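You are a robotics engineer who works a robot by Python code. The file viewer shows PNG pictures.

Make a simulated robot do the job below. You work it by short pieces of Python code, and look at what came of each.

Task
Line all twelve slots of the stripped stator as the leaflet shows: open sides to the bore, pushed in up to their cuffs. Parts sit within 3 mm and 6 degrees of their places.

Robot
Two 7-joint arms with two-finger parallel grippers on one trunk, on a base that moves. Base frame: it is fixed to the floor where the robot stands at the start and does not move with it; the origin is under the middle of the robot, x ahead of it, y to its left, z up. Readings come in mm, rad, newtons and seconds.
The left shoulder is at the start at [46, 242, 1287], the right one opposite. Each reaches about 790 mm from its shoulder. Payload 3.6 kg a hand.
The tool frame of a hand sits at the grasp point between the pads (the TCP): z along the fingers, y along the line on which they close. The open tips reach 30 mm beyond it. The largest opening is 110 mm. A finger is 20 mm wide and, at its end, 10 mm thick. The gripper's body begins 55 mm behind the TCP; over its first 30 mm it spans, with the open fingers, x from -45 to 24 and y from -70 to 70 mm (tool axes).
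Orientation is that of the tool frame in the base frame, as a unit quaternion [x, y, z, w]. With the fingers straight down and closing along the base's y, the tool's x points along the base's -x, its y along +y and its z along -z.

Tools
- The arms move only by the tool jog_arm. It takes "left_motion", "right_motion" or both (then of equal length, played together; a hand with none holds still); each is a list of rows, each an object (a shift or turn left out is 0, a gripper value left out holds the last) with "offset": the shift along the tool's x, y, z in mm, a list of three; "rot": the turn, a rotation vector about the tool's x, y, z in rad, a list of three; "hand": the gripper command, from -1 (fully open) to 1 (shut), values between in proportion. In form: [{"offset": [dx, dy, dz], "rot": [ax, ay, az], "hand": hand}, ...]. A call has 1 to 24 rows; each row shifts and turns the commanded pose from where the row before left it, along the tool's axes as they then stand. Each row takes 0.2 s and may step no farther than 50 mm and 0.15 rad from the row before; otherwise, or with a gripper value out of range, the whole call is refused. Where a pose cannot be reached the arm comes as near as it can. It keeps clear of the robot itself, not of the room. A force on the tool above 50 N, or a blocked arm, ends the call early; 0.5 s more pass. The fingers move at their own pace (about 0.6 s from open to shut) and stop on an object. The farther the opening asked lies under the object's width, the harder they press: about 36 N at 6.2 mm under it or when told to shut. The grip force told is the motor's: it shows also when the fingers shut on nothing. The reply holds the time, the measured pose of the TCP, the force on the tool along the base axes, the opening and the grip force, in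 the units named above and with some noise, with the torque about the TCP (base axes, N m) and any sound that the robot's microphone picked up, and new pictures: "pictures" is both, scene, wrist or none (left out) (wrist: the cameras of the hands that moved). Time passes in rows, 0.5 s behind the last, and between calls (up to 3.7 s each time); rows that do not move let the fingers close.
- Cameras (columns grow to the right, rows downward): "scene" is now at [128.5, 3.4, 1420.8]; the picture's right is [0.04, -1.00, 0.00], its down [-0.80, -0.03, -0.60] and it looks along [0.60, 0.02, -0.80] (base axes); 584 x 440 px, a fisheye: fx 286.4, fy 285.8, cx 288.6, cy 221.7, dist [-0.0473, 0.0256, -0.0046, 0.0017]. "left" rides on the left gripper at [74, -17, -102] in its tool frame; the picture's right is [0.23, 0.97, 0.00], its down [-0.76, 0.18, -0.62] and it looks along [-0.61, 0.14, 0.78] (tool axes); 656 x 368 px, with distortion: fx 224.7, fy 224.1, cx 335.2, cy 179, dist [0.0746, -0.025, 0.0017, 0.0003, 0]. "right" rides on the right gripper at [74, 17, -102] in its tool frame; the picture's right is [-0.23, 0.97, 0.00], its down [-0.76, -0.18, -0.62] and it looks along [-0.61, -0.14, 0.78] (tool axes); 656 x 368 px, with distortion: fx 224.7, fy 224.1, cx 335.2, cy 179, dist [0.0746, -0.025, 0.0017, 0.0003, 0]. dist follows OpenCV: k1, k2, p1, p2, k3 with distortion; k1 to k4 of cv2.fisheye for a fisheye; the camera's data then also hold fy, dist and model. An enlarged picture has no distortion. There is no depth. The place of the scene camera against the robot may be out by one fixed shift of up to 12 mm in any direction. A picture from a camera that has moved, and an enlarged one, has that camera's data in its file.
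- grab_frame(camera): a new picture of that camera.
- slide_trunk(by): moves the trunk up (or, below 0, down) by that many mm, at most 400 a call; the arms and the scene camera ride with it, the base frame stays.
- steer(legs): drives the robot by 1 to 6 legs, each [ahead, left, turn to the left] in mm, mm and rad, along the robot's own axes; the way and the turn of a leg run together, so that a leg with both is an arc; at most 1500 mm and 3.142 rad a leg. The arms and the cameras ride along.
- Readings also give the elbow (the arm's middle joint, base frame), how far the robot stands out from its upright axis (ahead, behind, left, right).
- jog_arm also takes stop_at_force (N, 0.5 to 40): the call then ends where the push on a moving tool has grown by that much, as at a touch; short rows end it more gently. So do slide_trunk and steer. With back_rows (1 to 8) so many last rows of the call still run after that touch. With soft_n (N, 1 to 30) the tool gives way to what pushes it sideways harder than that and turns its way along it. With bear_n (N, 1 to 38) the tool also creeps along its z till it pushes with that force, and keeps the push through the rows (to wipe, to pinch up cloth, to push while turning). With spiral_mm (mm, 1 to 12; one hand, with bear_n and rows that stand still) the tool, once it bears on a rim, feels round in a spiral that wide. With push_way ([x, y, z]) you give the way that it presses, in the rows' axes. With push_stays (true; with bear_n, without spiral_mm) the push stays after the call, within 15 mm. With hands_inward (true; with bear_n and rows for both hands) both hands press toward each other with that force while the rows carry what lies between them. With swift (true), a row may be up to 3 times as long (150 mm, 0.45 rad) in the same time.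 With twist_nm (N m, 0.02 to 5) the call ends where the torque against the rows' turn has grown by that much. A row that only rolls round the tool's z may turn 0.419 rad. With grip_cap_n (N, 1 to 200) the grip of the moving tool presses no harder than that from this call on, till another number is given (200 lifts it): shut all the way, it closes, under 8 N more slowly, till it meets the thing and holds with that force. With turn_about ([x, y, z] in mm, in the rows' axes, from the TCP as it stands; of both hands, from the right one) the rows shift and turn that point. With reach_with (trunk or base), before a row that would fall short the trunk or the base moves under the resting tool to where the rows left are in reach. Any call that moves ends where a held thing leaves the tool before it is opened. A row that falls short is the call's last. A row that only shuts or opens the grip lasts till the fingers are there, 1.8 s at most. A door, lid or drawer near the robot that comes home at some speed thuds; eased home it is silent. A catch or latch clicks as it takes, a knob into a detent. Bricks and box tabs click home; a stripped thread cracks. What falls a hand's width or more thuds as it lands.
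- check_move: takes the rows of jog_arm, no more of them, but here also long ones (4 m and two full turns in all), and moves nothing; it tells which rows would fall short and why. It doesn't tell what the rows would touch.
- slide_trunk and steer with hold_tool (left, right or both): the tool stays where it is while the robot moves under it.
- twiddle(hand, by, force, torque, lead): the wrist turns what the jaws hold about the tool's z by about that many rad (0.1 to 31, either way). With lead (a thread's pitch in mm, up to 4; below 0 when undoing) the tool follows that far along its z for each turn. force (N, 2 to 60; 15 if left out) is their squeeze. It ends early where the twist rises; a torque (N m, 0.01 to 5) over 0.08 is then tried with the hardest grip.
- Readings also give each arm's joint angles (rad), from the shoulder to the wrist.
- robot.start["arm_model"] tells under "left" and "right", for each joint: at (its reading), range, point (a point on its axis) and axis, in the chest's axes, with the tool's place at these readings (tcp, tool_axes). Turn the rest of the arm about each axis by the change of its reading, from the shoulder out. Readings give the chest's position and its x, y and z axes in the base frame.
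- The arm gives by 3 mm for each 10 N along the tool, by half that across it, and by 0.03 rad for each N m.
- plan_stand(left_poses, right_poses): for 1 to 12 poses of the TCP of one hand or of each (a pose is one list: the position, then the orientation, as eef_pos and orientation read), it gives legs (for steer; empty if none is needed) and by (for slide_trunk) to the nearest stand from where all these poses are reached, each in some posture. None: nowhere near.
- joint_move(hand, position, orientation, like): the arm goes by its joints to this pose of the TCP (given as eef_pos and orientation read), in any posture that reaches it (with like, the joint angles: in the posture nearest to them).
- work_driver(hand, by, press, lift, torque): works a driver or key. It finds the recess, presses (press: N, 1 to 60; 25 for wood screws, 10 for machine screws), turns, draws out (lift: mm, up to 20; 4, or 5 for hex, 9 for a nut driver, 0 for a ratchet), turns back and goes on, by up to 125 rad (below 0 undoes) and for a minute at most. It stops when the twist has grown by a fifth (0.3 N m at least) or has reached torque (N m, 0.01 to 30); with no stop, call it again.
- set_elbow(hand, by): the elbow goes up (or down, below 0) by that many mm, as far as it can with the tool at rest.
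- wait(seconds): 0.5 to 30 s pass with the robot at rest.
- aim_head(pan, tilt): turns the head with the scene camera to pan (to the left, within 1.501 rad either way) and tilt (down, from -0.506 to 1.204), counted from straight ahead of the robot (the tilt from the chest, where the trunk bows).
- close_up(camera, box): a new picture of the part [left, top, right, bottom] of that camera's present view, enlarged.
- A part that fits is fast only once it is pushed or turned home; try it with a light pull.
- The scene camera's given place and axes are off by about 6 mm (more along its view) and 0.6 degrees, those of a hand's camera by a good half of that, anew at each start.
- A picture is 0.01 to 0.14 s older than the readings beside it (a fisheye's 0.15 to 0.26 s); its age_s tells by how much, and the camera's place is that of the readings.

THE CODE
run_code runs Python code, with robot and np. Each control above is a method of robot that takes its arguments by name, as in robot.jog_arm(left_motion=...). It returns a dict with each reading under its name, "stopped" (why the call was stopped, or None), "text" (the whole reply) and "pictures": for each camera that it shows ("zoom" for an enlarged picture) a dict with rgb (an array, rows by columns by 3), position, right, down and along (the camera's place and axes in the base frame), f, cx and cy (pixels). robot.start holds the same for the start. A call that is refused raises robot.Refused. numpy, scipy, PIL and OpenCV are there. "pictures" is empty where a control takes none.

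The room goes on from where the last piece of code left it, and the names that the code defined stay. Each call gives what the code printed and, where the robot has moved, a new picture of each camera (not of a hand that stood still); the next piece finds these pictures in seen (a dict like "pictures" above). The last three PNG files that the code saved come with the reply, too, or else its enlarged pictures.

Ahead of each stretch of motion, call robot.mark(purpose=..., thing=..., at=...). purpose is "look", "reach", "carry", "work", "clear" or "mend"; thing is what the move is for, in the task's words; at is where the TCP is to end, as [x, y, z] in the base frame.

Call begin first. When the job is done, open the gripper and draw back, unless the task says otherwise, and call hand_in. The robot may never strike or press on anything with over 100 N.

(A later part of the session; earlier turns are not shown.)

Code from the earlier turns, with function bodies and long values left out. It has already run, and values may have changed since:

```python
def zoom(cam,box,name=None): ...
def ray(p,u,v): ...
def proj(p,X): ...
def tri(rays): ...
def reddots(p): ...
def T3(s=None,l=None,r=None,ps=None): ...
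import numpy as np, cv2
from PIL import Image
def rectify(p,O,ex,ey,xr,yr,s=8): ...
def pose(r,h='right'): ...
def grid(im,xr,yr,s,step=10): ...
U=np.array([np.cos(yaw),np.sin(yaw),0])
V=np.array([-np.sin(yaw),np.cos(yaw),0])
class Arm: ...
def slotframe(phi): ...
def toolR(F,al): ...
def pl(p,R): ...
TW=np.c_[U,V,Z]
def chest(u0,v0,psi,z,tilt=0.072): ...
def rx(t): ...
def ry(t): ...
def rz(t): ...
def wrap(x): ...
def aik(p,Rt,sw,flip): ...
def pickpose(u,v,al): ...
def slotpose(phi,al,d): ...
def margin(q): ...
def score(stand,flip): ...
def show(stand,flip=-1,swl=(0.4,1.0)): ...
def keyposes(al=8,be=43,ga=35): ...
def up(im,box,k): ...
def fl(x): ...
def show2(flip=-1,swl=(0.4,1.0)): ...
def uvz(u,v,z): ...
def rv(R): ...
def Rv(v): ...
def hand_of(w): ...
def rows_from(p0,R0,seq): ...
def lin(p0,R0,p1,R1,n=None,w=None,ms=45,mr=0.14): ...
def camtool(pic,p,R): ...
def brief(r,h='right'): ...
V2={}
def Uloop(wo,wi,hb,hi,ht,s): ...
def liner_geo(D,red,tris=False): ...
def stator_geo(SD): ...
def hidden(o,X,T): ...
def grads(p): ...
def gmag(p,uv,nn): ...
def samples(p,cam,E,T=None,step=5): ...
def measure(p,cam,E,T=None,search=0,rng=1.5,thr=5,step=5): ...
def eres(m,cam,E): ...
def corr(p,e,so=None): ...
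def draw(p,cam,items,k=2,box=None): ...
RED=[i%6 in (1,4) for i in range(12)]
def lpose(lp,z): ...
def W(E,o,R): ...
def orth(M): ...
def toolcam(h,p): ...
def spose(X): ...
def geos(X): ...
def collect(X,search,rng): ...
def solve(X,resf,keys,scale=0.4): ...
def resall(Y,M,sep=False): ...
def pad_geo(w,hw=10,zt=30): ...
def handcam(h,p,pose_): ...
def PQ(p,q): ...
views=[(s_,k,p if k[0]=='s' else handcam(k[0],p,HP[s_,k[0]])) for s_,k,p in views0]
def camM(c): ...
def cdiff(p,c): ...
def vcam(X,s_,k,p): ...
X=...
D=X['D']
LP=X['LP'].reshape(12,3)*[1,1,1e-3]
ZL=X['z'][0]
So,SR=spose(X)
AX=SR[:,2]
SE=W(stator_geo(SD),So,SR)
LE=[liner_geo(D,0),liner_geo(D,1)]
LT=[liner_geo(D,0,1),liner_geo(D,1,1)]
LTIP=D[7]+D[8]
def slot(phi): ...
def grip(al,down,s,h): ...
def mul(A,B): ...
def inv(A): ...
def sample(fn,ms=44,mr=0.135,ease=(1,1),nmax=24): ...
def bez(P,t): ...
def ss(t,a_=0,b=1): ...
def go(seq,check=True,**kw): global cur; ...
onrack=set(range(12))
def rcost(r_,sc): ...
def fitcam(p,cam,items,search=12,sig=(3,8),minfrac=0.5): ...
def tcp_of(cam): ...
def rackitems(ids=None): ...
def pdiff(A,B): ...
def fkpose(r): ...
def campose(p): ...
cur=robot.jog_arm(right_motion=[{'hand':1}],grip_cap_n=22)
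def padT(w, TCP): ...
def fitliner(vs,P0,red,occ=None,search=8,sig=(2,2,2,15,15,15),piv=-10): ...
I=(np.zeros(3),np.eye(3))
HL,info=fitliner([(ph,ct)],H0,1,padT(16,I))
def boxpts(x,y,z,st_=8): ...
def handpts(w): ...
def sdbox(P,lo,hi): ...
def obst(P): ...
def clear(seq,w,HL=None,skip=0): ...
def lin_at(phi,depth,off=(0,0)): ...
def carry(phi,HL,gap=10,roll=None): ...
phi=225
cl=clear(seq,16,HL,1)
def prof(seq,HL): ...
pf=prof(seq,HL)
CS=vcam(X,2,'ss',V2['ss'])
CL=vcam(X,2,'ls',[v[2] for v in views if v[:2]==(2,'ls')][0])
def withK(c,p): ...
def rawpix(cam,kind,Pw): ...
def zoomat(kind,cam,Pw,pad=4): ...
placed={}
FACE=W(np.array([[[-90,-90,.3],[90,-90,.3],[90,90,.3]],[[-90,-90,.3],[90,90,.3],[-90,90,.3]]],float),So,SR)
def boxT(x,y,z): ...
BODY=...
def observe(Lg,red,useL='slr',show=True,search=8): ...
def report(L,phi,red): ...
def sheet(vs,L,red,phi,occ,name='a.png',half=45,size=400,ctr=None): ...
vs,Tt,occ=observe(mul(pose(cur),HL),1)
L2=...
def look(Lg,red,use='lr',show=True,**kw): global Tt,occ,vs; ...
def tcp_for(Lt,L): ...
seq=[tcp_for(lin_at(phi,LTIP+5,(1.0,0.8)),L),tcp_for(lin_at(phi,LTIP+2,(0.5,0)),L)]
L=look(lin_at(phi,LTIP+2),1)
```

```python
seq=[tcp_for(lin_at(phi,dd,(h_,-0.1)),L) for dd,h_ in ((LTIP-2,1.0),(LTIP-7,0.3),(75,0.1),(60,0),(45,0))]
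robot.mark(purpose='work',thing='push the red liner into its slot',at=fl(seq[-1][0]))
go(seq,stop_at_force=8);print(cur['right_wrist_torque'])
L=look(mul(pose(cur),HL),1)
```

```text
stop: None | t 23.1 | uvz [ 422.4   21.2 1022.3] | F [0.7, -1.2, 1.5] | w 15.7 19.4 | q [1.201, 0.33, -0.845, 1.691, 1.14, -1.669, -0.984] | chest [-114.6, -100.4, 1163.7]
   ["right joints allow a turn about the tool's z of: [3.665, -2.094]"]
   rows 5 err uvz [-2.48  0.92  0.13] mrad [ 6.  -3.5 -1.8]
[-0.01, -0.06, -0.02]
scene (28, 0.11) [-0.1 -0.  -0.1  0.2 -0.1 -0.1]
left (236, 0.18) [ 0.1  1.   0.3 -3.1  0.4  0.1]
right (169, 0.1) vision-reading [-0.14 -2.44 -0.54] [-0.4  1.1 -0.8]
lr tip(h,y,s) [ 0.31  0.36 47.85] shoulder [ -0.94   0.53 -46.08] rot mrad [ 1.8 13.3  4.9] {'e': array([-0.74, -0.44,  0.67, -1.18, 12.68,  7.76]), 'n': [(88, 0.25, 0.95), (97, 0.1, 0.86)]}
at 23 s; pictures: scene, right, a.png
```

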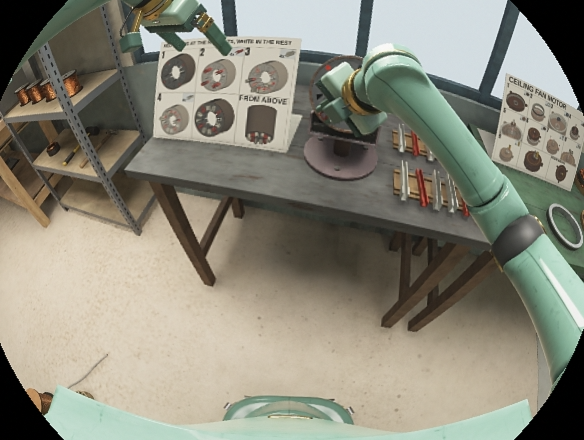

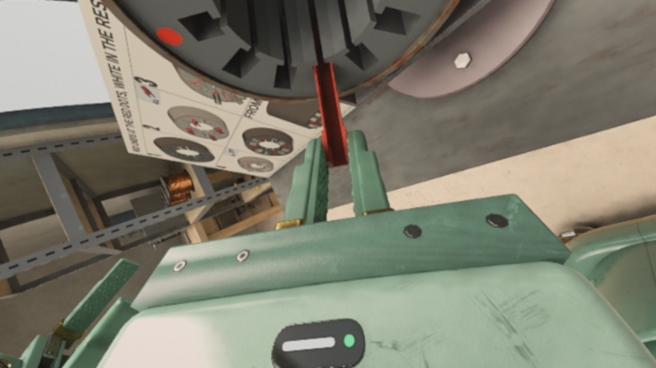

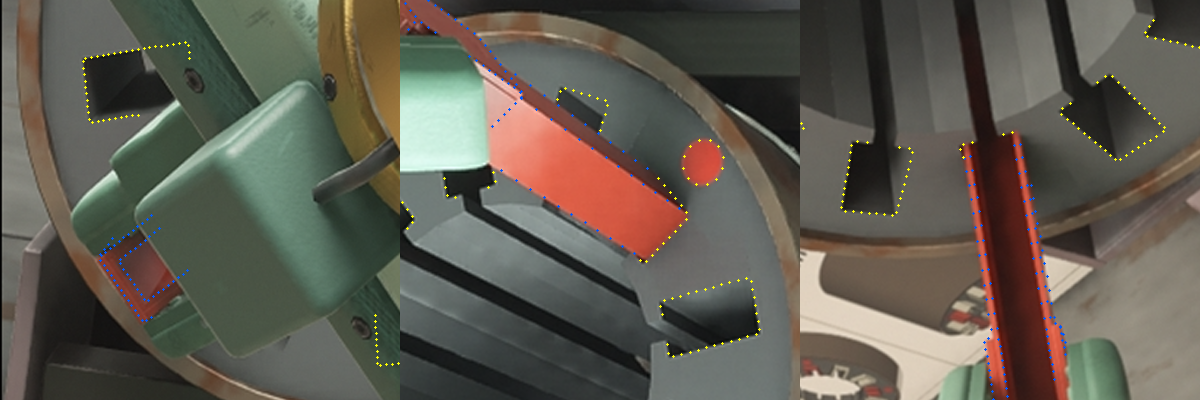

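```python
def along(steps,dh=0,dy=0,w=None):
    p,R=pose(cur);o,F=slot(phi)
    return [(p+F@np.array([dh,dy,s_]),R,w) for s_ in steps]
def Fs():return (np.array(cur['right_force'])@slot(phi)[1]).round(1)
seq=along([15,30,40,44,46,48,50],0.5,-0.3)
robot.mark(purpose='work',thing='push the red liner home to its cuff',at=fl(seq[-3][0]))
go(seq,stop_at_force=9);print(Fs(),cur['right_wrist_torque'])
L=look(mul(pose(cur),HL),1)
Image.fromarray(vs['l'][0]['rgb']).save('b.png')
```

```text
stop: stopped in row 7 (right hand): the force on the tool changed by as much as was asked; the commanded pose now lies on the row's line, as far along as the tool got | t 26.4 | uvz [ 465.8   21.6 1007.1] | F [-1.6, -2.6, 1.2] | w 15.7 19.2 | q [1.23, 0.295, -0.836, 1.48, 1.115, -1.511, -1.169] | chest [-115.0, -100.6, 1163.7]
   ["right joints allow a turn about the tool's z of: [4.712, -1.92]", "stopped in row 7 (right hand): the force on the tool changed by as much as was asked; the commanded pose now lies on the row's line, as far along as the tool got"]
   rows 7 err uvz [-3.83  0.53  1.37] mrad [-1.6 10.1  6.6]
[ 1.4  1.  -2.8] [-0.03, 0.01, 0.0]
scene (89, 0.1) [-0.1 -0.1  0.   0.1 -0.2 -0.1]
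left (202, 0.17) [ 0.1  1.1  0.3 -2.7 -0.1 -0.1]
right (309, 0.1) vision-reading [ 0.59 -2.83 -0.1 ] [ 1.3  1.3 -0.2]
lr tip(h,y,s) [-1.16 -0.37 93.89] shoulder [-0.66 -0.23 -0.04] rot mrad [ 1.5 -5.3 -3.4] {'e': array([-0.85, -0.42,  0.41,  0.9 ,  6.18,  1.87]), 'n': [(52, 0.19, 0.64), (44, 0.2, 0.9)]}
at 26 s; pictures: scene, right, a.png, b.png
```

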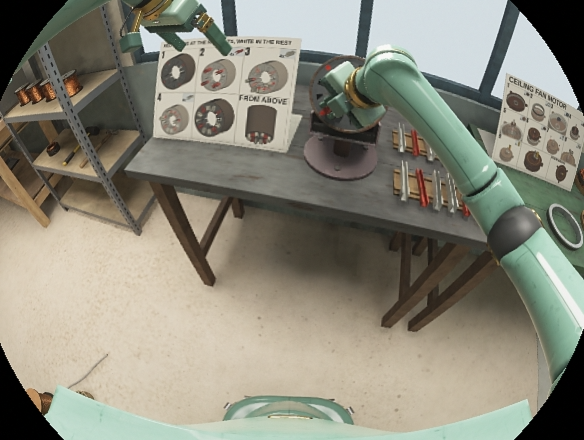

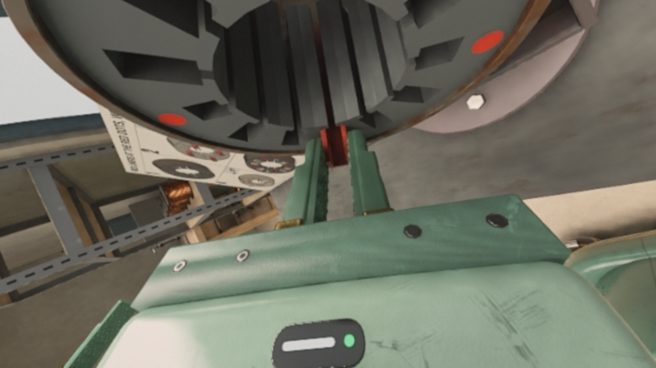

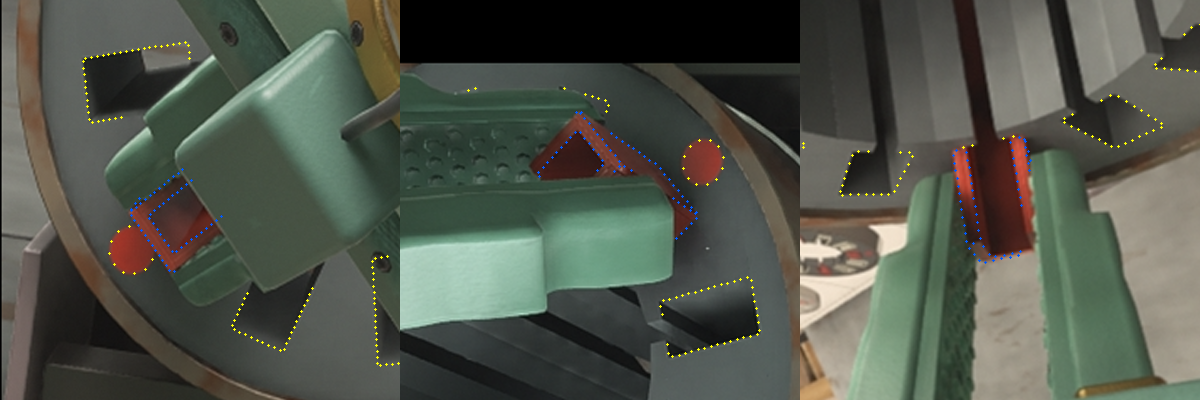

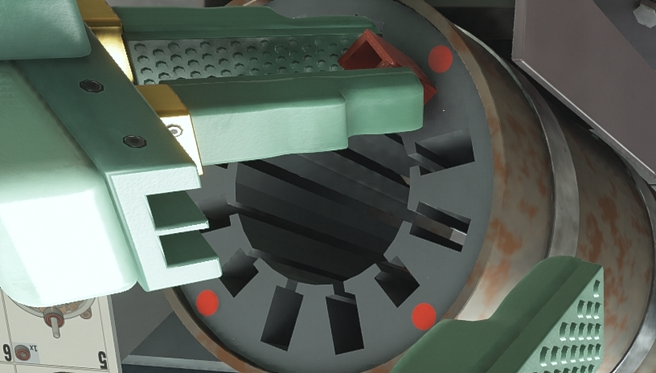

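```python
pH=pose(cur)[0].copy()
seq=along([-1,-2,-3])
robot.mark(purpose='work',thing='light pull on the red liner',at=fl(seq[-1][0]))
go(seq,stop_at_force=6);print(Fs(),(pose(cur)[0]-pH)@slot(phi)[1])
L=look(mul(pose(cur),HL),1,show=False)
Image.fromarray(np.zeros((8,8,3),np.uint8)).save('a.png')
```

```text
stop: None | t 27.5 | uvz [ 463.7   21.4 1008.3] | F [-0.5, 0.4, -0.2] | w 15.7 18.9 | q [1.229, 0.298, -0.838, 1.496, 1.115, -1.522, -1.157] | chest [-114.5, -100.3, 1163.7]
   ["right joints allow a turn about the tool's z of: [4.712, -1.92]"]
   rows 3 err uvz [ 0.81 -0.12  0.17] mrad [ 0.6  0.5 -1.8]
[-0.6 -0.2 -0.2] [ 0.396 -0.227 -2.298]
scene (92, 0.1) [-0.1 -0.  -0.   0.1 -0.3 -0.2]
left (208, 0.19) [ 0.2  1.1  0.4 -2.8  0.1 -0.2]
right (293, 0.1) vision-reading [ 0.39 -2.76 -0.69] [ 0.5 -0.4 -1.1]
lr tip(h,y,s) [-0.75 -0.1  91.71] shoulder [-0.62 -0.09 -2.22] rot mrad [ 0.2 -1.4  0.2] {'e': array([-0.81, -0.49,  0.47,  0.53,  7.38,  4.7 ]), 'n': [(51, 0.24, 0.65), (44, 0.19, 0.9)]}
at 28 s; pictures: scene, a.png
```

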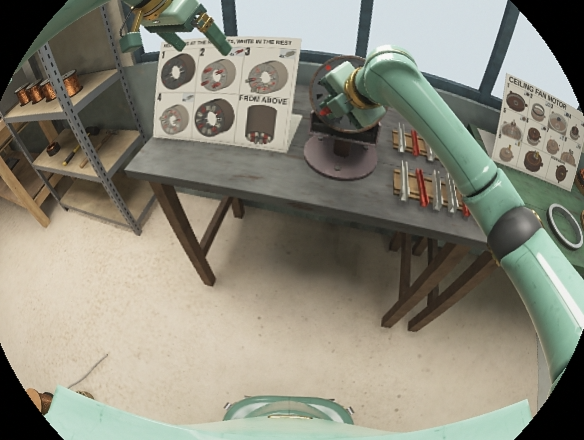

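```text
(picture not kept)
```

```python
seq=along([2,4,6,8,10])
robot.mark(purpose='work',thing='push the red liner home to its cuff',at=fl(pH))
go(seq,stop_at_force=15);print(Fs(),(pose(cur)[0]-pH)@slot(phi)[1])
L=look(mul(pose(cur),HL),1)
```

```text
stop: stopped in row 5 (right hand): the force on the tool changed by as much as was asked; the commanded pose now lies on the row's line, as far along as the tool got | t 29.4 | uvz [ 467.    20.9 1007.5] | F [-2.5, -5.1, 3.3] | w 15.7 19.2 | q [1.236, 0.295, -0.84, 1.475, 1.119, -1.515, -1.175] | chest [-115.1, -100.8, 1163.8]
   ["right joints allow a turn about the tool's z of: [4.712, -1.92]", "stopped in row 5 (right hand): the force on the tool changed by as much as was asked; the commanded pose now lies on the row's line, as far along as the tool got"]
   rows 5 err uvz [-6.14 -0.52  2.62] mrad [-5.6  0.6  4.9]
[ 3.8  1.5 -5.2] [ 1.022 -0.114  1.036]
scene (95, 0.1) [-0.  -0.  -0.2  0.3  0.1 -0.1]
left (201, 0.18) [-0.   1.3 -0.1 -2.8 -0.8 -0.3]
right (306, 0.1) vision-reading [-0.53 -2.   -0.31] [ 0.4 -0.   0.1]
lr tip(h,y,s) [-1.   -0.75 93.93] shoulder [-0.53 -0.43 -0.  ] rot mrad [ 3.5 -5.  -7.8] {'e': array([-0.73, -0.43,  0.41,  1.97,  7.15,  4.12]), 'n': [(58, 0.29, 0.67), (43, 0.18, 0.91)]}
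at 29 s; pictures: scene, a.png
```

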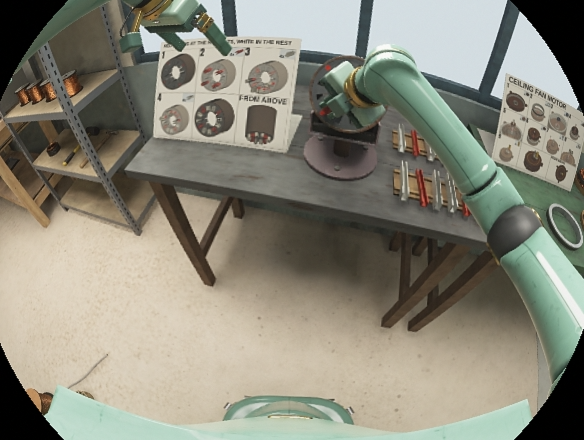

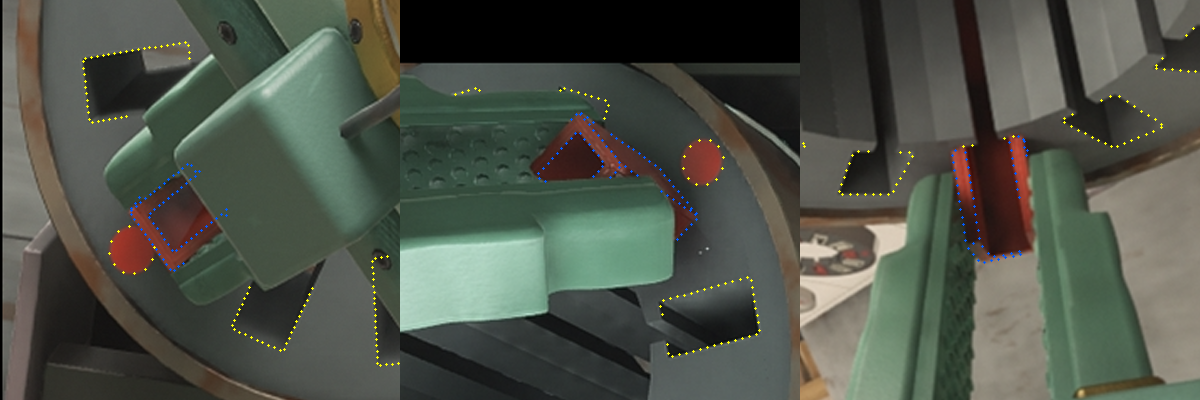

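```python
placed[225]=lin_at(225,0)
TIPF=(np.array([0,0,30.]),np.eye(3))
BIAS=uvz(-0.4,-1.6,0.4)   # true place minus reading
def reach(i,G,hover=(-12,28),rollsign=None,w=28):
    tg=mul(lpose(LP[i],ZL),G);A=mul(pose(cur),TIPF);B=mul((tg[0]-BIAS+uvz(hover[0],0,hover[1]),tg[1]),TIPF)
    # turn = swing of the tool axis and a roll about it
    z0,z1=A[1][:,2],B[1][:,2];ax_=np.cross(z0,z1);sw=ax_/np.linalg.norm(ax_)*np.arccos(z0@z1)
    Rr=(Rv(sw)@A[1]).T@B[1];roll=np.arctan2(Rr[1,0],Rr[0,0])
    if rollsign and np.sign(roll)!=rollsign:roll+=2*np.pi*rollsign
    s0=A[0]@TW;s1=B[0]@TW
    if s1[0]>520:ctrl=[A[0],A[0]-110*AX,uvz(400,s1[1]-10,s0[2]+10),uvz(520,min(s1[1],-250)-20,950),B[0]+uvz(-25,-5,45),B[0]]
    else:ctrl=[A[0],A[0]-110*AX,uvz(390,s1[1]*0.8,s0[2]-20),B[0]+uvz(-15,0,60),B[0]]
    print('roll',round(roll,2))
    return sample(lambda t:mul((bez(ctrl,t),Rv(sw*ss(t,0.05,0.9))@A[1]@rz(roll*ss(t,0.05,0.9))),inv(TIPF))+(w,),ms=46,mr=0.145),tg
G=grip(39,False,-10,6)
seq,tg=reach(7,G);cl=clear(seq,28);print(len(seq),cl)
print([round(float(min(obst(W(np.vstack(list(handpts(28).values())),*s[:2]))[k] for k in ('stator','cradle')))) for s in seq])
print(robot.check_move(right_motion=rows_from(*pose(cur),seq+[tg]))['text'])
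```

```text
roll -0.69
12 {('fing', 'stator'): (6, 0), ('fing', 'cradle'): (1, 0), ('cam', 'stator'): (39, 0), ('fing', 'liners'): (11, 11), ('body', 'cradle'): (36, 11), ('body', 'liners'): (33, 11), ('fing', 'table'): (37, 11)}
[13, 42, 53, 50, 44, 47, 68, 71, 55, 44, 38, 36]
every row is in reach
at 29 s; pictures: scene
```

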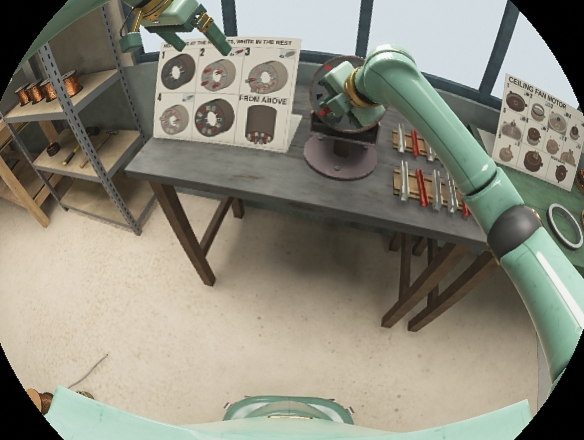

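```python
obst0=obst
def obst(P):
    o=obst0(P)
    if placed:o['cuffs']=min(sdbox((P-v[0])@v[1],(-1.6,-8,-22),(15 if k%90==45 else 23,8,0)).min() for k,v in placed.items())
    return o
def release(w=28,thing='liner'):
    global cur
    robot.mark(purpose='clear',thing=thing,at=fl(pose(cur)[0]))
    cur=robot.jog_arm(right_motion=[{'hand':hand_of(w)}]);print('released',cur['right_width'],cur['stopped'])
def at_rack(i,tg):
    global Tt
    c=handcam('r',V2['rf'],(pose(cur)[0]+BIAS,pose(cur)[1]));ids=[j for j in onrack if j//6==i//6 and abs(j-i)<=2]
    it=rackitems(ids);p=zoomat('right',c,np.vstack([e.reshape(-1,3) for e,_ in it]))
    c2,info=fitcam(p,withK(c,p),it,14,(2,3),0.35);Tt=tcp_of(c2)
    print(info,'vision-reading',*pdiff(Tt,pose(cur)),'vision-target',*pdiff(Tt,tg))
    Image.fromarray(draw(p,c2,[(e,t,(0,0,255)) for e,t in it],1)).save('a.png')
release(28,'red liner')
robot.mark(purpose='reach',thing='red liner',at=fl(tg[0]))
go(seq);at_rack(7,tg)
```

```text
released 28.6 None
stop: None | t 33.3 | uvz [ 576.  -206.5  885.6] | F [-0.7, 0.9, 0.3] | w 28.6 0.2 | q [1.126, 0.562, -0.963, 1.203, 0.642, -1.108, -1.927] | chest [-114.4, -100.3, 1163.5]
   ["right joints allow a turn about the tool's z of: [6.283, -1.92]"]
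   rows 12 err uvz [ 0.33 -0.19 -0.16] mrad [ 1.5 -7.4 -3.3]
(856, 0.1) vision-reading [-0.76 -1.01  0.15] [-0.7  1.6 -4.7] vision-target [-12.03   0.4   27.58] [ 0.7 -5.8 -8. ]
at 33 s; pictures: scene, right, a.png
```

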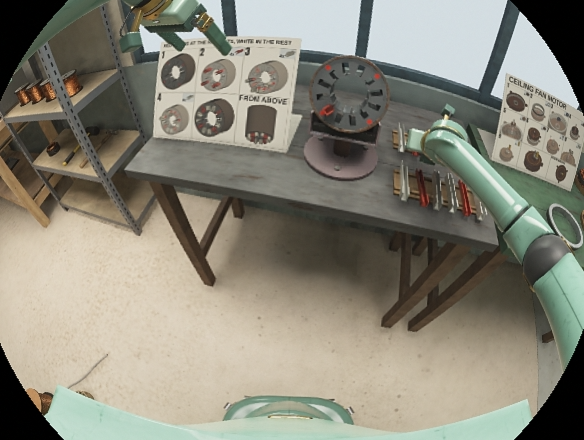

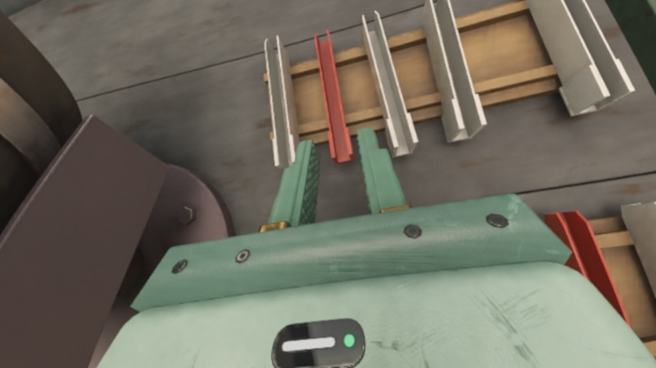

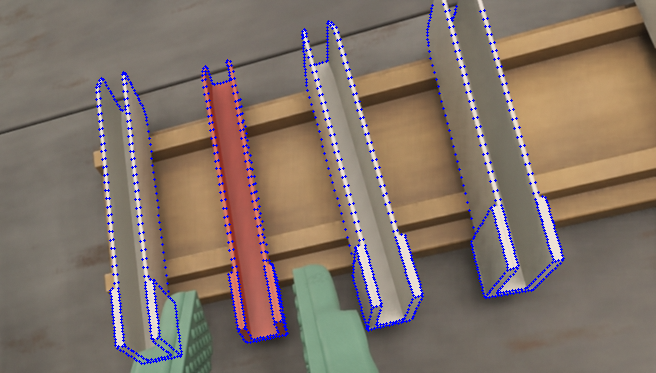

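```python
def take(i,tg,thing):
    global HL,cur
    p0,R0=pose(cur);T1=mul(tg,mul(inv(Tt),(p0,R0)));d=rv(R0.T@T1[1])
    seq=[(p0+(T1[0]-p0)*t,R0@Rv(d*min(1,t*1.3)),None) for t in (0.5,0.9,1)]+[T1+(None,),T1+(0,)]
    robot.mark(purpose='reach',thing=thing,at=fl(T1[0]))
    off=mul(Tt,inv((p0,R0)))
    go(seq,grip_cap_n=22)
    H0=mul(inv(mul(off,pose(cur))),lpose(LP[i],ZL));H0[0][1]=0;red=RED[i]
    ct=handcam('r',V2['rf'],I);p=zoomat('right',ct,W(LE[red],*H0).reshape(-1,3));ct=withK(ct,p)
    HL,info=fitliner([(p,ct)],H0,red,np.concatenate([padT(16,I),BODY]),sig=(0.7,0.3,0.7,5,8,5));print('in hand',info)
    Image.fromarray(draw(p,ct,[(W(LE[red],*HL),W(LT[red],*HL),(0,90,255))],1)).save('a.png')
    onrack.discard(i)
def plan_carry(phi,roll=None,gap=10):
    seq=carry(phi,HL,gap,roll);cl=clear(seq,16,HL,1);print(len(seq),cl)
    print([round(float(min(v for k,v in obst(W(boxpts((0,15 if phi%90==45 else 23),(-7,7),(-22,94)),*mul(s[:2],HL))).items() if k in ('stator','cradle','cuffs')))) for s in seq])
    print(robot.check_move(right_motion=rows_from(*pose(cur),(seq if len(seq)<24 else seq[::2])+[mul(lin_at(phi,0),inv(HL))]))['text'])
    return seq
take(7,tg,'red liner');phi=135
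seq=plan_carry(phi)
```

```text
stop: None | t 35.0 | uvz [ 588.4 -207.6  857.6] | F [0.3, -0.8, 0.9] | w 15.6 22.9 | q [1.136, 0.508, -0.993, 1.044, 0.606, -0.97, -1.99] | chest [-114.7, -100.4, 1163.5]
   ["right joints allow a turn about the tool's z of: [6.283, -1.92]"]
   rows 5 err uvz [ 0.36 -0.68 -0.41] mrad [ 0.2 -0.2  0.5]
in hand {'e': array([-0.19, -0.1 , -0.47, -0.47, -0.75,  0.4 ]), 'n': [(182, 0.1, 0.89)]}
21 {('fing', 'table'): (16, 0), ('fing', 'liners'): (14, 0), ('body', 'cradle'): (38, 0), ('body', 'liners'): (14, 0), ('liner', 'liners'): (28, 1), ('liner', 'stator'): (6, 20)}
[96, 96, 95, 94, 93, 94, 88, 82, 76, 68, 59, 49, 42, 40, 44, 48, 50, 47, 33, 15, 6]
every row is in reach
at 35 s; pictures: scene, right, a.png
```

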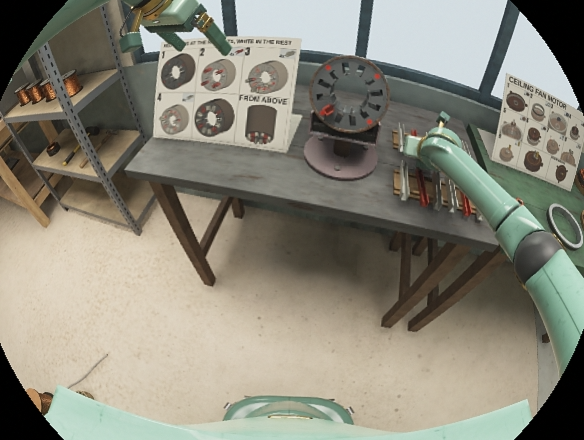

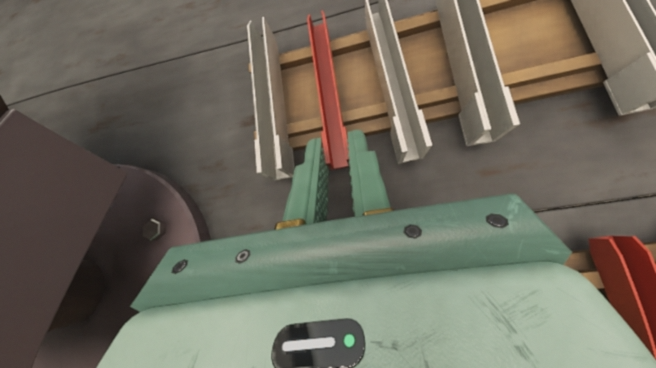

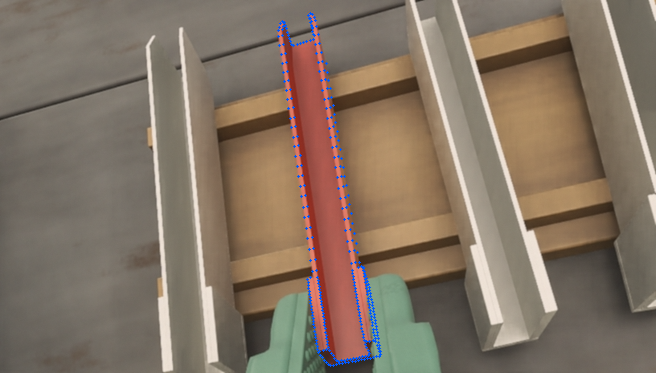

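```python
CL=vs['l'][1]
def observe(Lg,red,kinds=('left','right')):
    global CL
    TCP=pose(cur);TCP=(TCP[0]+BIAS,TCP[1]);occ=np.concatenate([padT(cur['right_width'],TCP),W(BODY,*TCP)]+[W(LT[k%90==45],*v) for k,v in placed.items()])
    Lp=W(LE[red],*Lg).reshape(-1,3);Lp=Lp[(Lp-So)@AX<1];pts_=np.vstack([SE.reshape(-1,3),Lp]);vs={};Tt=None
    for kind in kinds:
        c={'scene':CS,'left':CL,'right':handcam('r',V2['rf'],TCP)}[kind]
        p=zoomat(kind,c,pts_);c0=withK(c,p)
        c,info=fitcam(p,c0,[(SE,np.concatenate([occ,W(LT[red],*Lg)]))],12 if kind=='right' else 6,(2,3) if kind=='right' else (0.7,1.5),0.2)
        if kind=='right':Tt=tcp_of(c);print(kind,info,'vision-reading',*pdiff(Tt,pose(cur)))
        else:print(kind,info,cdiff(c0,c).round(1))
        if kind=='left' and info[1]<0.25:CL=c
        vs[kind[0]]=(p,c)
    return vs,Tt,np.concatenate([occ,FACE])
robot.mark(purpose='carry',thing='red liner to its slot',at=fl(seq[-1][0]))
go(seq);L=look(mul(pose(cur),HL),1);print('from hand',report(mul(Tt,HL),phi,1))
```

```text
stop: None | t 39.6 | uvz [ 388.2   19.3 1087.4] | F [0.1, 0.0, 0.1] | w 15.6 22.8 | q [0.527, -0.07, -0.447, 1.995, -0.143, -0.775, -0.199] | chest [-114.6, -100.4, 1163.8]
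   ["right joints allow a turn about the tool's z of: [0.349, -5.411]"]
   rows 21 err uvz [ 2.16  0.77 -0.49] mrad [-0.3 -1.4 -2.7]
left (284, 0.18) [ 0.1 -0.5  0.3 -1.9  1.1  1.5]
right (94, 0.14) vision-reading [-2.85 -2.2  -2.05] [1.2 1.1 0.8]
lr tip(h,y,s) [ 3.31  0.69 -8.98] shoulder [   2.41    0.61 -102.91] rot mrad [-0.8  9.6  6.7] {'e': array([-1.08, -0.21,  0.85, -2.03,  8.76,  5.2 ]), 'n': [(194, 0.18, 0.9), (172, 0.31, 0.85)]}
from hand tip(h,y,s) [ 3.48  0.65 -9.76] shoulder [   3.4     0.77 -103.69] rot mrad [1.3 0.9 1.5]
at 40 s; pictures: scene, right, a.png
```

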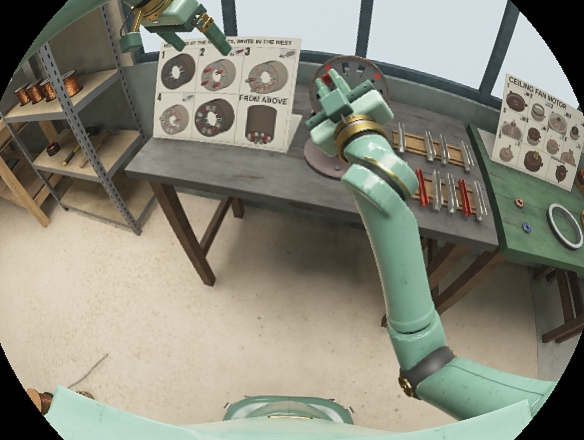

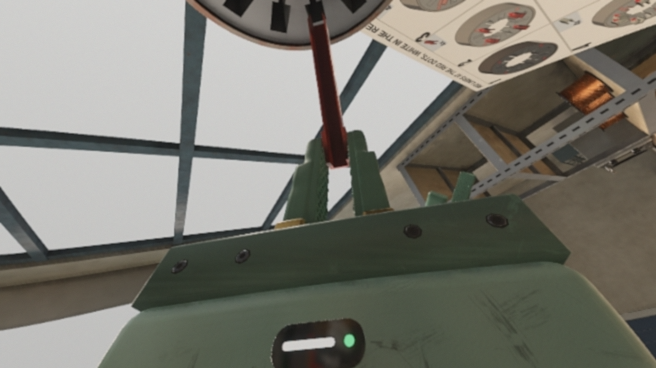

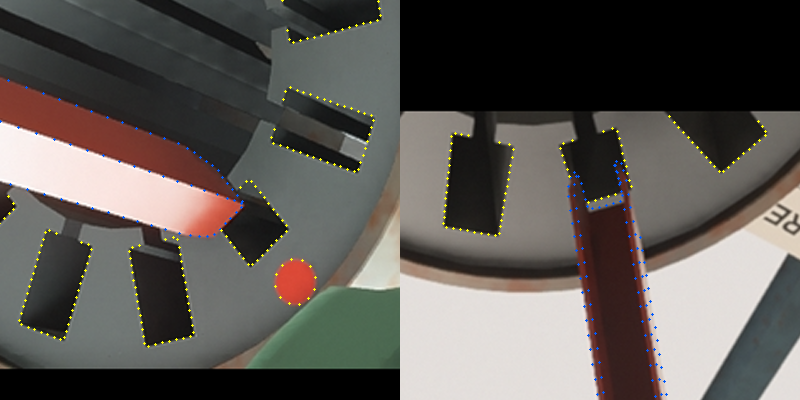

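```python
def tipof(L,red):
    o,F=slot(phi);c=np.array([(D[3] if red else D[2])/2,0,0]);return F.T@(L[0]+L[1]@(c+[0,0,LTIP])-o)-c
def blend(L,red):
    Lh=mul(Tt,HL);R=Lh[1]@Rv(0.4*rv(Lh[1].T@L[1]));c=np.array([(D[3] if red else D[2])/2,0,LTIP]);return L[0]+L[1]@c-R@c,R
def align(red,thing):
    global L
    Lb=blend(L,red);t=tipof(Lb,red)
    seq=[tcp_for(lin_at(phi,LTIP+min(5,-t[2]),(0.5+0.25*(t[0]-0.5),0.25*t[1])),Lb),tcp_for(lin_at(phi,LTIP+2,(0.5,0)),Lb)]
    robot.mark(purpose='carry',thing=thing+' to its slot',at=fl(seq[-1][0]))
    go(seq);L=look(lin_at(phi,LTIP+2),red);t=tipof(L,red)
    return -0.8<t[0]<2.3 and abs(t[1])<0.95
def insert(red,thing,end):
    global L
    Lb=blend(L,red);t=tipof(Lb,red)
    ds=[(LTIP-2,0.6),(LTIP-7,0.2),(72,0),(55,0),(38,0)]+([(21,0),(5,0),(1,0),(-2,0),(-5,0),(-7,0)] if end<=0 else [(end,0)])
    seq=[tcp_for(lin_at(phi,dd,(h_,0)),Lb) for dd,h_ in ds]
    robot.mark(purpose='work',thing='push the '+thing+' into its slot',at=fl(tcp_for(lin_at(phi,end),Lb)[0]))
    go(seq,stop_at_force=9);print('F',Fs(),cur['right_wrist_torque'])
    L=look(mul(pose(cur),HL),red)
def brief(r,h='right'):
    p,R=pose(r,h)
    print('stop:',(r['stopped'] or '')[:90],'| t',r['clock'],'| uvz',(p@TW).round(1),'| F',r[h+'_force'],'| w',r[h+'_width'],r[h+'_gripper_force'],'| q',np.round(r[h+'_joint angles'],2),'| chest',r['chest position'])
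    ex_=[l for l in r['text'].split('\n') if not any(l.startswith(k) for k in ('clock','left_','right_','trunk travel','robot x','stands out','chest','head pan','right joints allow','stopped in'))]
    if ex_:print('  ',ex_)
if align(1,'red liner'):insert(1,'red liner',0)
```

```text
stop:  | t 40.3 | uvz [ 394.    20.7 1087.7] | F [1.0, -0.9, -0.5] | w 15.6 22.7 | q [ 0.55 -0.07 -0.44  1.97 -0.14 -0.76 -0.2 ] | chest [-114.7, -100.3, 1163.8]
   rows 2 err uvz [-1.53  0.39  0.67] mrad [ 2.6  5.5 -0.4]
left (280, 0.11) [ 0.1 -0.4 -0.1 -0.8  0.2 -0.2]
right (100, 0.17) vision-reading [-1.59 -2.63 -2.28] [-1.2  0.2 -0.5]
lr tip(h,y,s) [ 0.85 -0.03 -1.76] shoulder [  0.25  -0.25 -95.7 ] rot mrad [-2.4  6.4  6.1] {'e': array([-0.75, -0.17,  1.41, -0.99,  5.68,  7.35]), 'n': [(184, 0.17, 0.89), (151, 0.24, 0.74)]}
stop: stopped in row 11 (right hand): the force on the tool changed by as much as was asked; the | t 45.4 | uvz [ 485.9   20.8 1055.8] | F [-4.4, -2.8, -0.6] | w 15.6 22.9 | q [ 0.72 -0.02 -0.38  1.57 -0.18 -0.46 -0.19] | chest [-115.1, -100.7, 1163.8]
   rows 11 err uvz [-4.73 -0.31  3.08] mrad [ 3.4 -5.9  2.7]
F [ 2.2  1.  -4.6] [-0.04, 0.03, 0.01]
left (217, 0.17) [-0.3 -0.1 -0.6 -0.8 -0.8 -0.2]
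right (274, 0.27) vision-reading [-2.21 -2.4  -2.93] [-0.7 -2.6 -0.3]
lr tip(h,y,s) [-0.99 -0.85 94.07] shoulder [-0.83 -0.57  0.13] rot mrad [ 3.  -1.8  4.1] {'e': array([-0.74, -0.13,  0.59, -0.81,  9.54,  4.29]), 'n': [(62, 0.19, 0.69), (35, 0.22, 0.81)]}
at 45 s; pictures: scene, right, a.png
```

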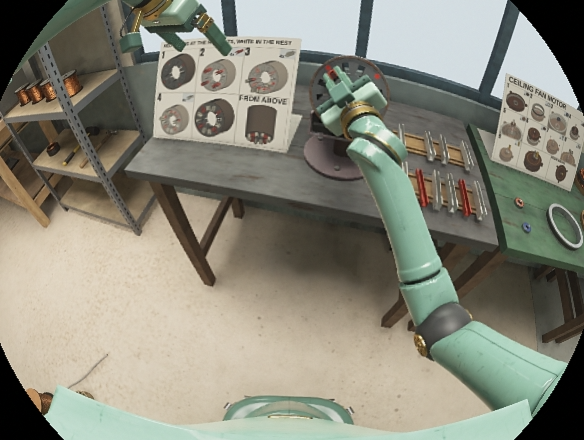

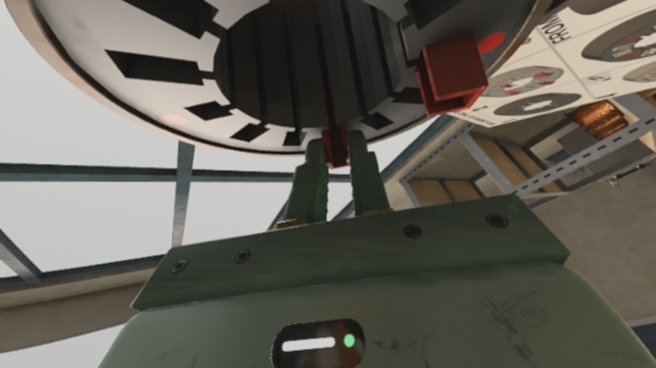

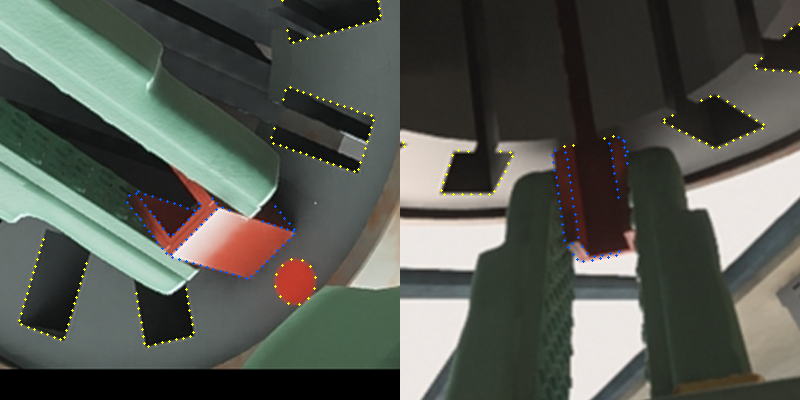

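```python
placed[135]=lin_at(135,0)
vv={(s_,k):(p,vcam(X,s_,k,p)) for s_,k,p in views}
ims=[]
for key in ((0,'sn'),(0,'rn'),(2,'sn')):
    p,c=vv[key];q=dict(c);q['rgb']=p['rgb']
    ims.append(grid(rectify(q,np.array([0,0,821.]),-V,U,(240,360),(340,570),3),(240,360),(340,570),3,20))
Image.fromarray(np.hstack(ims)).save('a.png')
G=grip(8,True,-4.5,7.5)
seq,tg=reach(1,G,hover=(-22,36));cl=clear(seq+[tg],28);print(len(seq),cl)
print(robot.check_move(right_motion=rows_from(*pose(cur),seq+[tg]))['text'])
cp=np.array(cur['chest position']);cR=np.array(cur['chest axes']).T
for sw in (0,0.3,0.6):print(aik(cR.T@(tg[0]-cp),cR.T@tg[1],sw,-1))
print(np.array(cur['right_elbow'])@TW)
```

```text
roll 0.73
11 {('fing', 'stator'): (4, 0), ('fing', 'cuffs'): (-6, 0), ('cam', 'stator'): (38, 0), ('cam', 'cradle'): (31, 0), ('fing', 'liners'): (-8, 11), ('fing', 'table'): (9, 11), ('body', 'table'): (13, 11)}
every row is in reach
[ 0.094  0.005  0.049  1.83  -0.177 -0.389  0.38 ]
[ 0.105  0.233 -0.147  1.83  -0.511 -0.521  0.996]
[ 0.166  0.455 -0.362  1.83  -0.605 -0.712  1.414]
[ 100.35  -222.838  908.7  ]
at 45 s; pictures: scene, a.png
```

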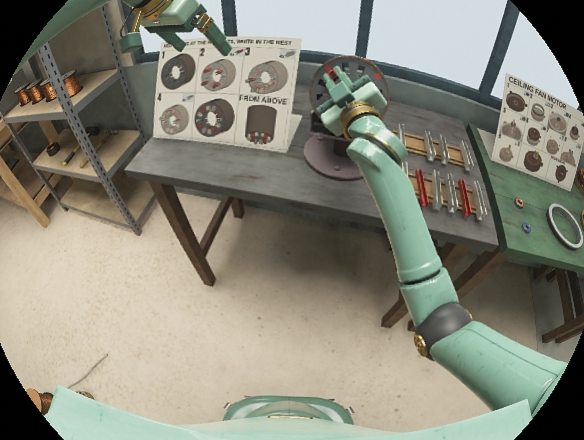

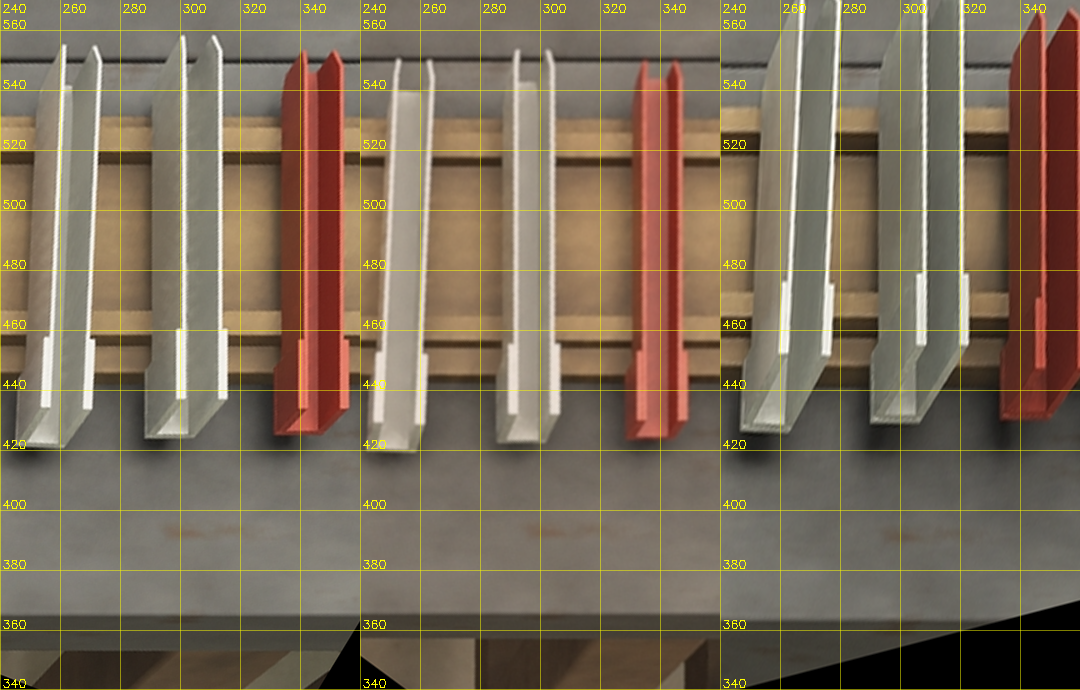

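```python
TABLE=boxT((365,1000),(-440,560),(795,820))@TW.T
def at_rack(i,tg):
    global Tt
    TCP=(pose(cur)[0]+BIAS,pose(cur)[1]);c=handcam('r',V2['rf'],TCP);ids=[j for j in onrack if j//6==i//6 and abs(j-i)<=3]
    oc=np.concatenate([TABLE,padT(cur['right_width'],TCP)])
    it=[(e,np.concatenate([t,oc])) for e,t in rackitems(ids)];p=zoomat('right',c,np.vstack([e.reshape(-1,3) for e,_ in it]),8)
    c2,info=fitcam(p,withK(c,p),it,16,(2,2),0.35);Tt=tcp_of(c2)
    print(info,'vision-reading',*pdiff(Tt,pose(cur)),'vision-target',*pdiff(Tt,tg))
    Image.fromarray(draw(p,c2,[(e,t,(0,0,255)) for e,t in it],1)).save('a.png')
seq,tg=reach(1,G,hover=(-22,36),w=24)
release(24,'red liner')
robot.mark(purpose='reach',thing='red liner',at=fl(tg[0]))
go(seq);at_rack(1,tg)
```

```text
roll 0.73
released 24.6 None
stop:  | t 49.0 | uvz [ 382.8 -215.3  882.5] | F [-1.1, 0.0, 1.1] | w 24.6 0.0 | q [ 0.04 -0.08  0.09  2.02  0.   -0.54  0.19] | chest [-114.6, -100.3, 1163.3]
   rows 11 err uvz [1.27 0.65 1.94] mrad [-6.8  7.1 -2.4]
(552, 0.3) vision-reading [-3.18 -0.56 -2.14] [ 0.3 -0.3 -1.4] vision-target [-23.51   1.68  35.4 ] [-6.5  6.8 -3.7]
at 49 s; pictures: scene, right, a.png
```

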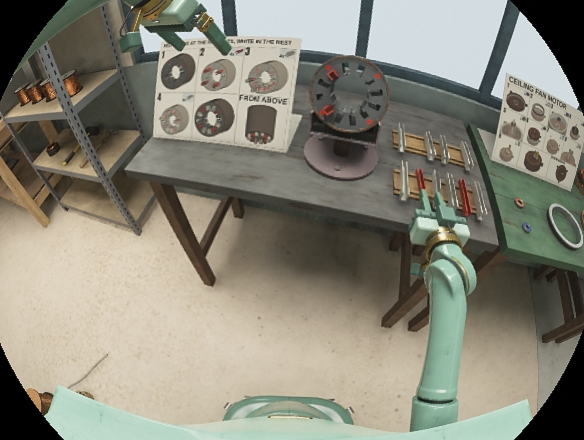

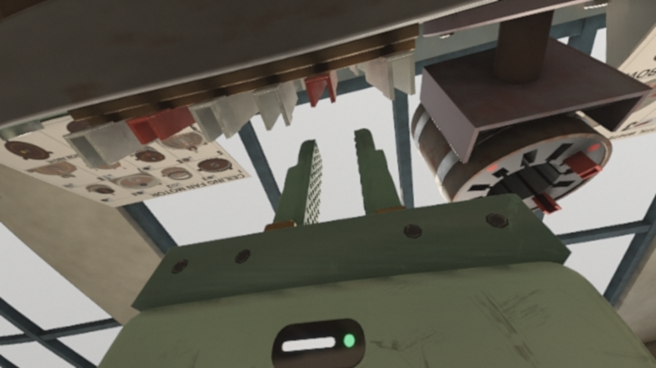

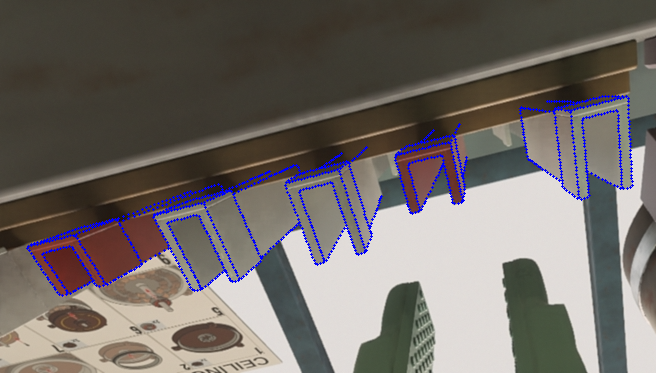

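```python
tg=(tg[0]+0.5*V,tg[1])
take(1,tg,'red liner');phi=315
seq=plan_carry(phi)
```

```text
stop:  | t 50.9 | uvz [ 404.7 -216.7  848.2] | F [-0.1, 0.2, 1.5] | w 15.3 21.4 | q [ 0.1  -0.06  0.1   1.84 -0.04 -0.38  0.18] | chest [-114.7, -100.3, 1163.3]
   rows 5 err uvz [-1.55 -0.18  1.08] mrad [ 3.  -4.9 -4.7]
in hand {'e': array([ 0.36,  0.13, -0.14,  0.53, -0.32,  0.17]), 'n': [(23, 0.08, 0.1)]}
10 {('fing', 'table'): (19, 0), ('fing', 'liners'): (5, 0), ('body', 'table'): (21, 0), ('liner', 'liners'): (24, 1), ('liner', 'cradle'): (3, 9), ('liner', 'stator'): (6, 9)}
[95, 89, 76, 57, 38, 19, 9, 15, 9, 3]
every row is in reach
at 51 s; pictures: scene, right, a.png
```

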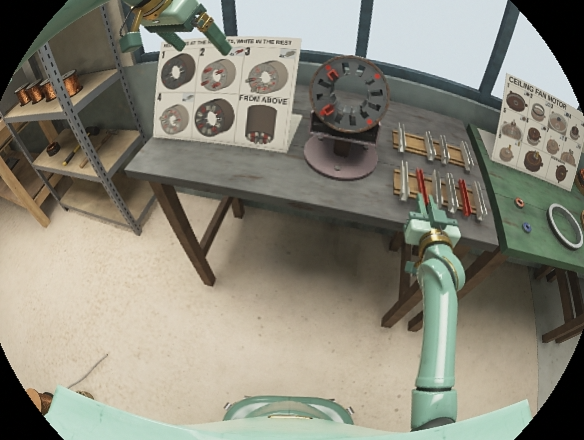

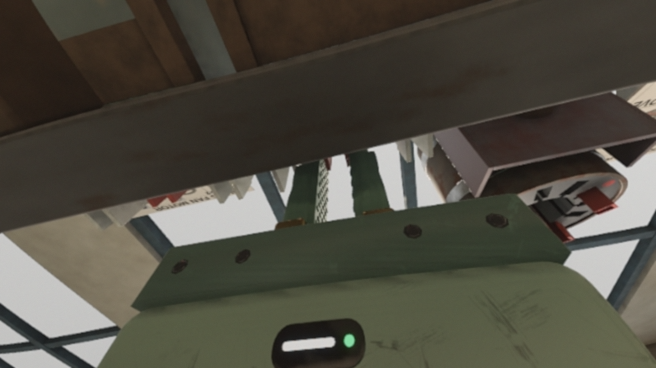

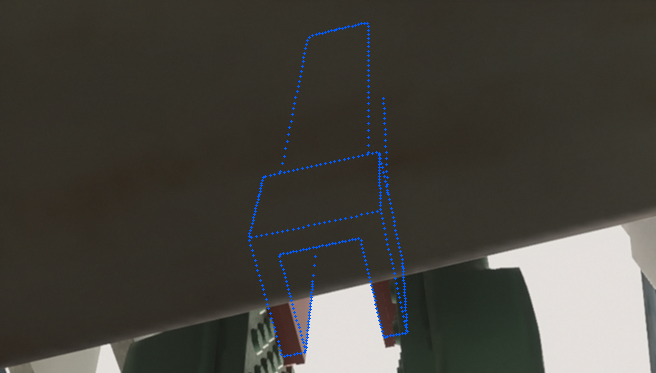

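```python
def carry(phi,HL,gap=10,roll=None):
    L0=mul(pose(cur),HL);L1=lin_at(phi,LTIP+gap,(0.5,0));L1=(L1[0]-BIAS,L1[1]);Hi=inv(HL)
    roll=np.radians((270-phi+180)%360-180) if roll is None else roll
    d=rv(L0[1].T@L1[1]@rz(-roll));assert np.linalg.norm(d)<0.6,d
    s0=L0[0]@TW;s1=L1[0]@TW
    if s0[0]>520:ctrl=[L0[0],L0[0]+uvz(0,0,120),uvz(420,min(s0[1],-215)-10,s1[2]+10),uvz(330,-150,s1[2]+30),L1[0]-55*AX,L1[0]]
    else:ctrl=[L0[0],L0[0]+uvz(-12,0,100),uvz(350,s0[1]*0.8,s1[2]-10),L1[0]-55*AX,L1[0]]
    return sample(lambda t:mul((bez(ctrl,t),L0[1]@Rv(d*ss(t,0.08,0.9))@rz(roll*ss(t,0.03,0.95))),Hi)+(None,),ms=46,mr=0.145)
BIAS=uvz(-1.5,-1.2,-1.2)
seq=plan_carry(phi,gap=11)
robot.mark(purpose='carry',thing='red liner to its slot',at=fl(seq[-1][0]))
assert min(prof(seq,HL)[:-2])>22
go(seq)
def inhand(red):
    global HL
    ct=handcam('r',V2['rf'],I);p=zoomat('right',ct,W(LE[red],*HL).reshape(-1,3),8);ct=withK(ct,p)
    HL,info=fitliner([(p,ct)],HL,red,np.concatenate([padT(16,I),BODY]),search=22,sig=(1.5,0.3,1.5,5,8,5));print('in hand',info)
    Image.fromarray(draw(p,ct,[(W(LE[red],*HL),W(LT[red],*HL),(0,90,255))],1)).save('b.png')
inhand(1)
L=look(mul(pose(cur),HL),1);print('from hand',report(mul(Tt,HL),phi,1))
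```

```text
10 {('fing', 'table'): (19, 0), ('fing', 'liners'): (6, 0), ('body', 'table'): (21, 0), ('liner', 'liners'): (25, 1), ('liner', 'cradle'): (5, 9), ('liner', 'stator'): (6, 9)}
[95, 88, 74, 54, 32, 21, 27, 25, 10, 5]
every row is in reach
Traceback (most recent call last):
  File "code48", line 12, in <module>
    assert min(prof(seq,HL)[:-2])>22
           ^^^^^^^^^^^^^^^^^^^^^^^^^
AssertionError
at 51 s; pictures: scene
```

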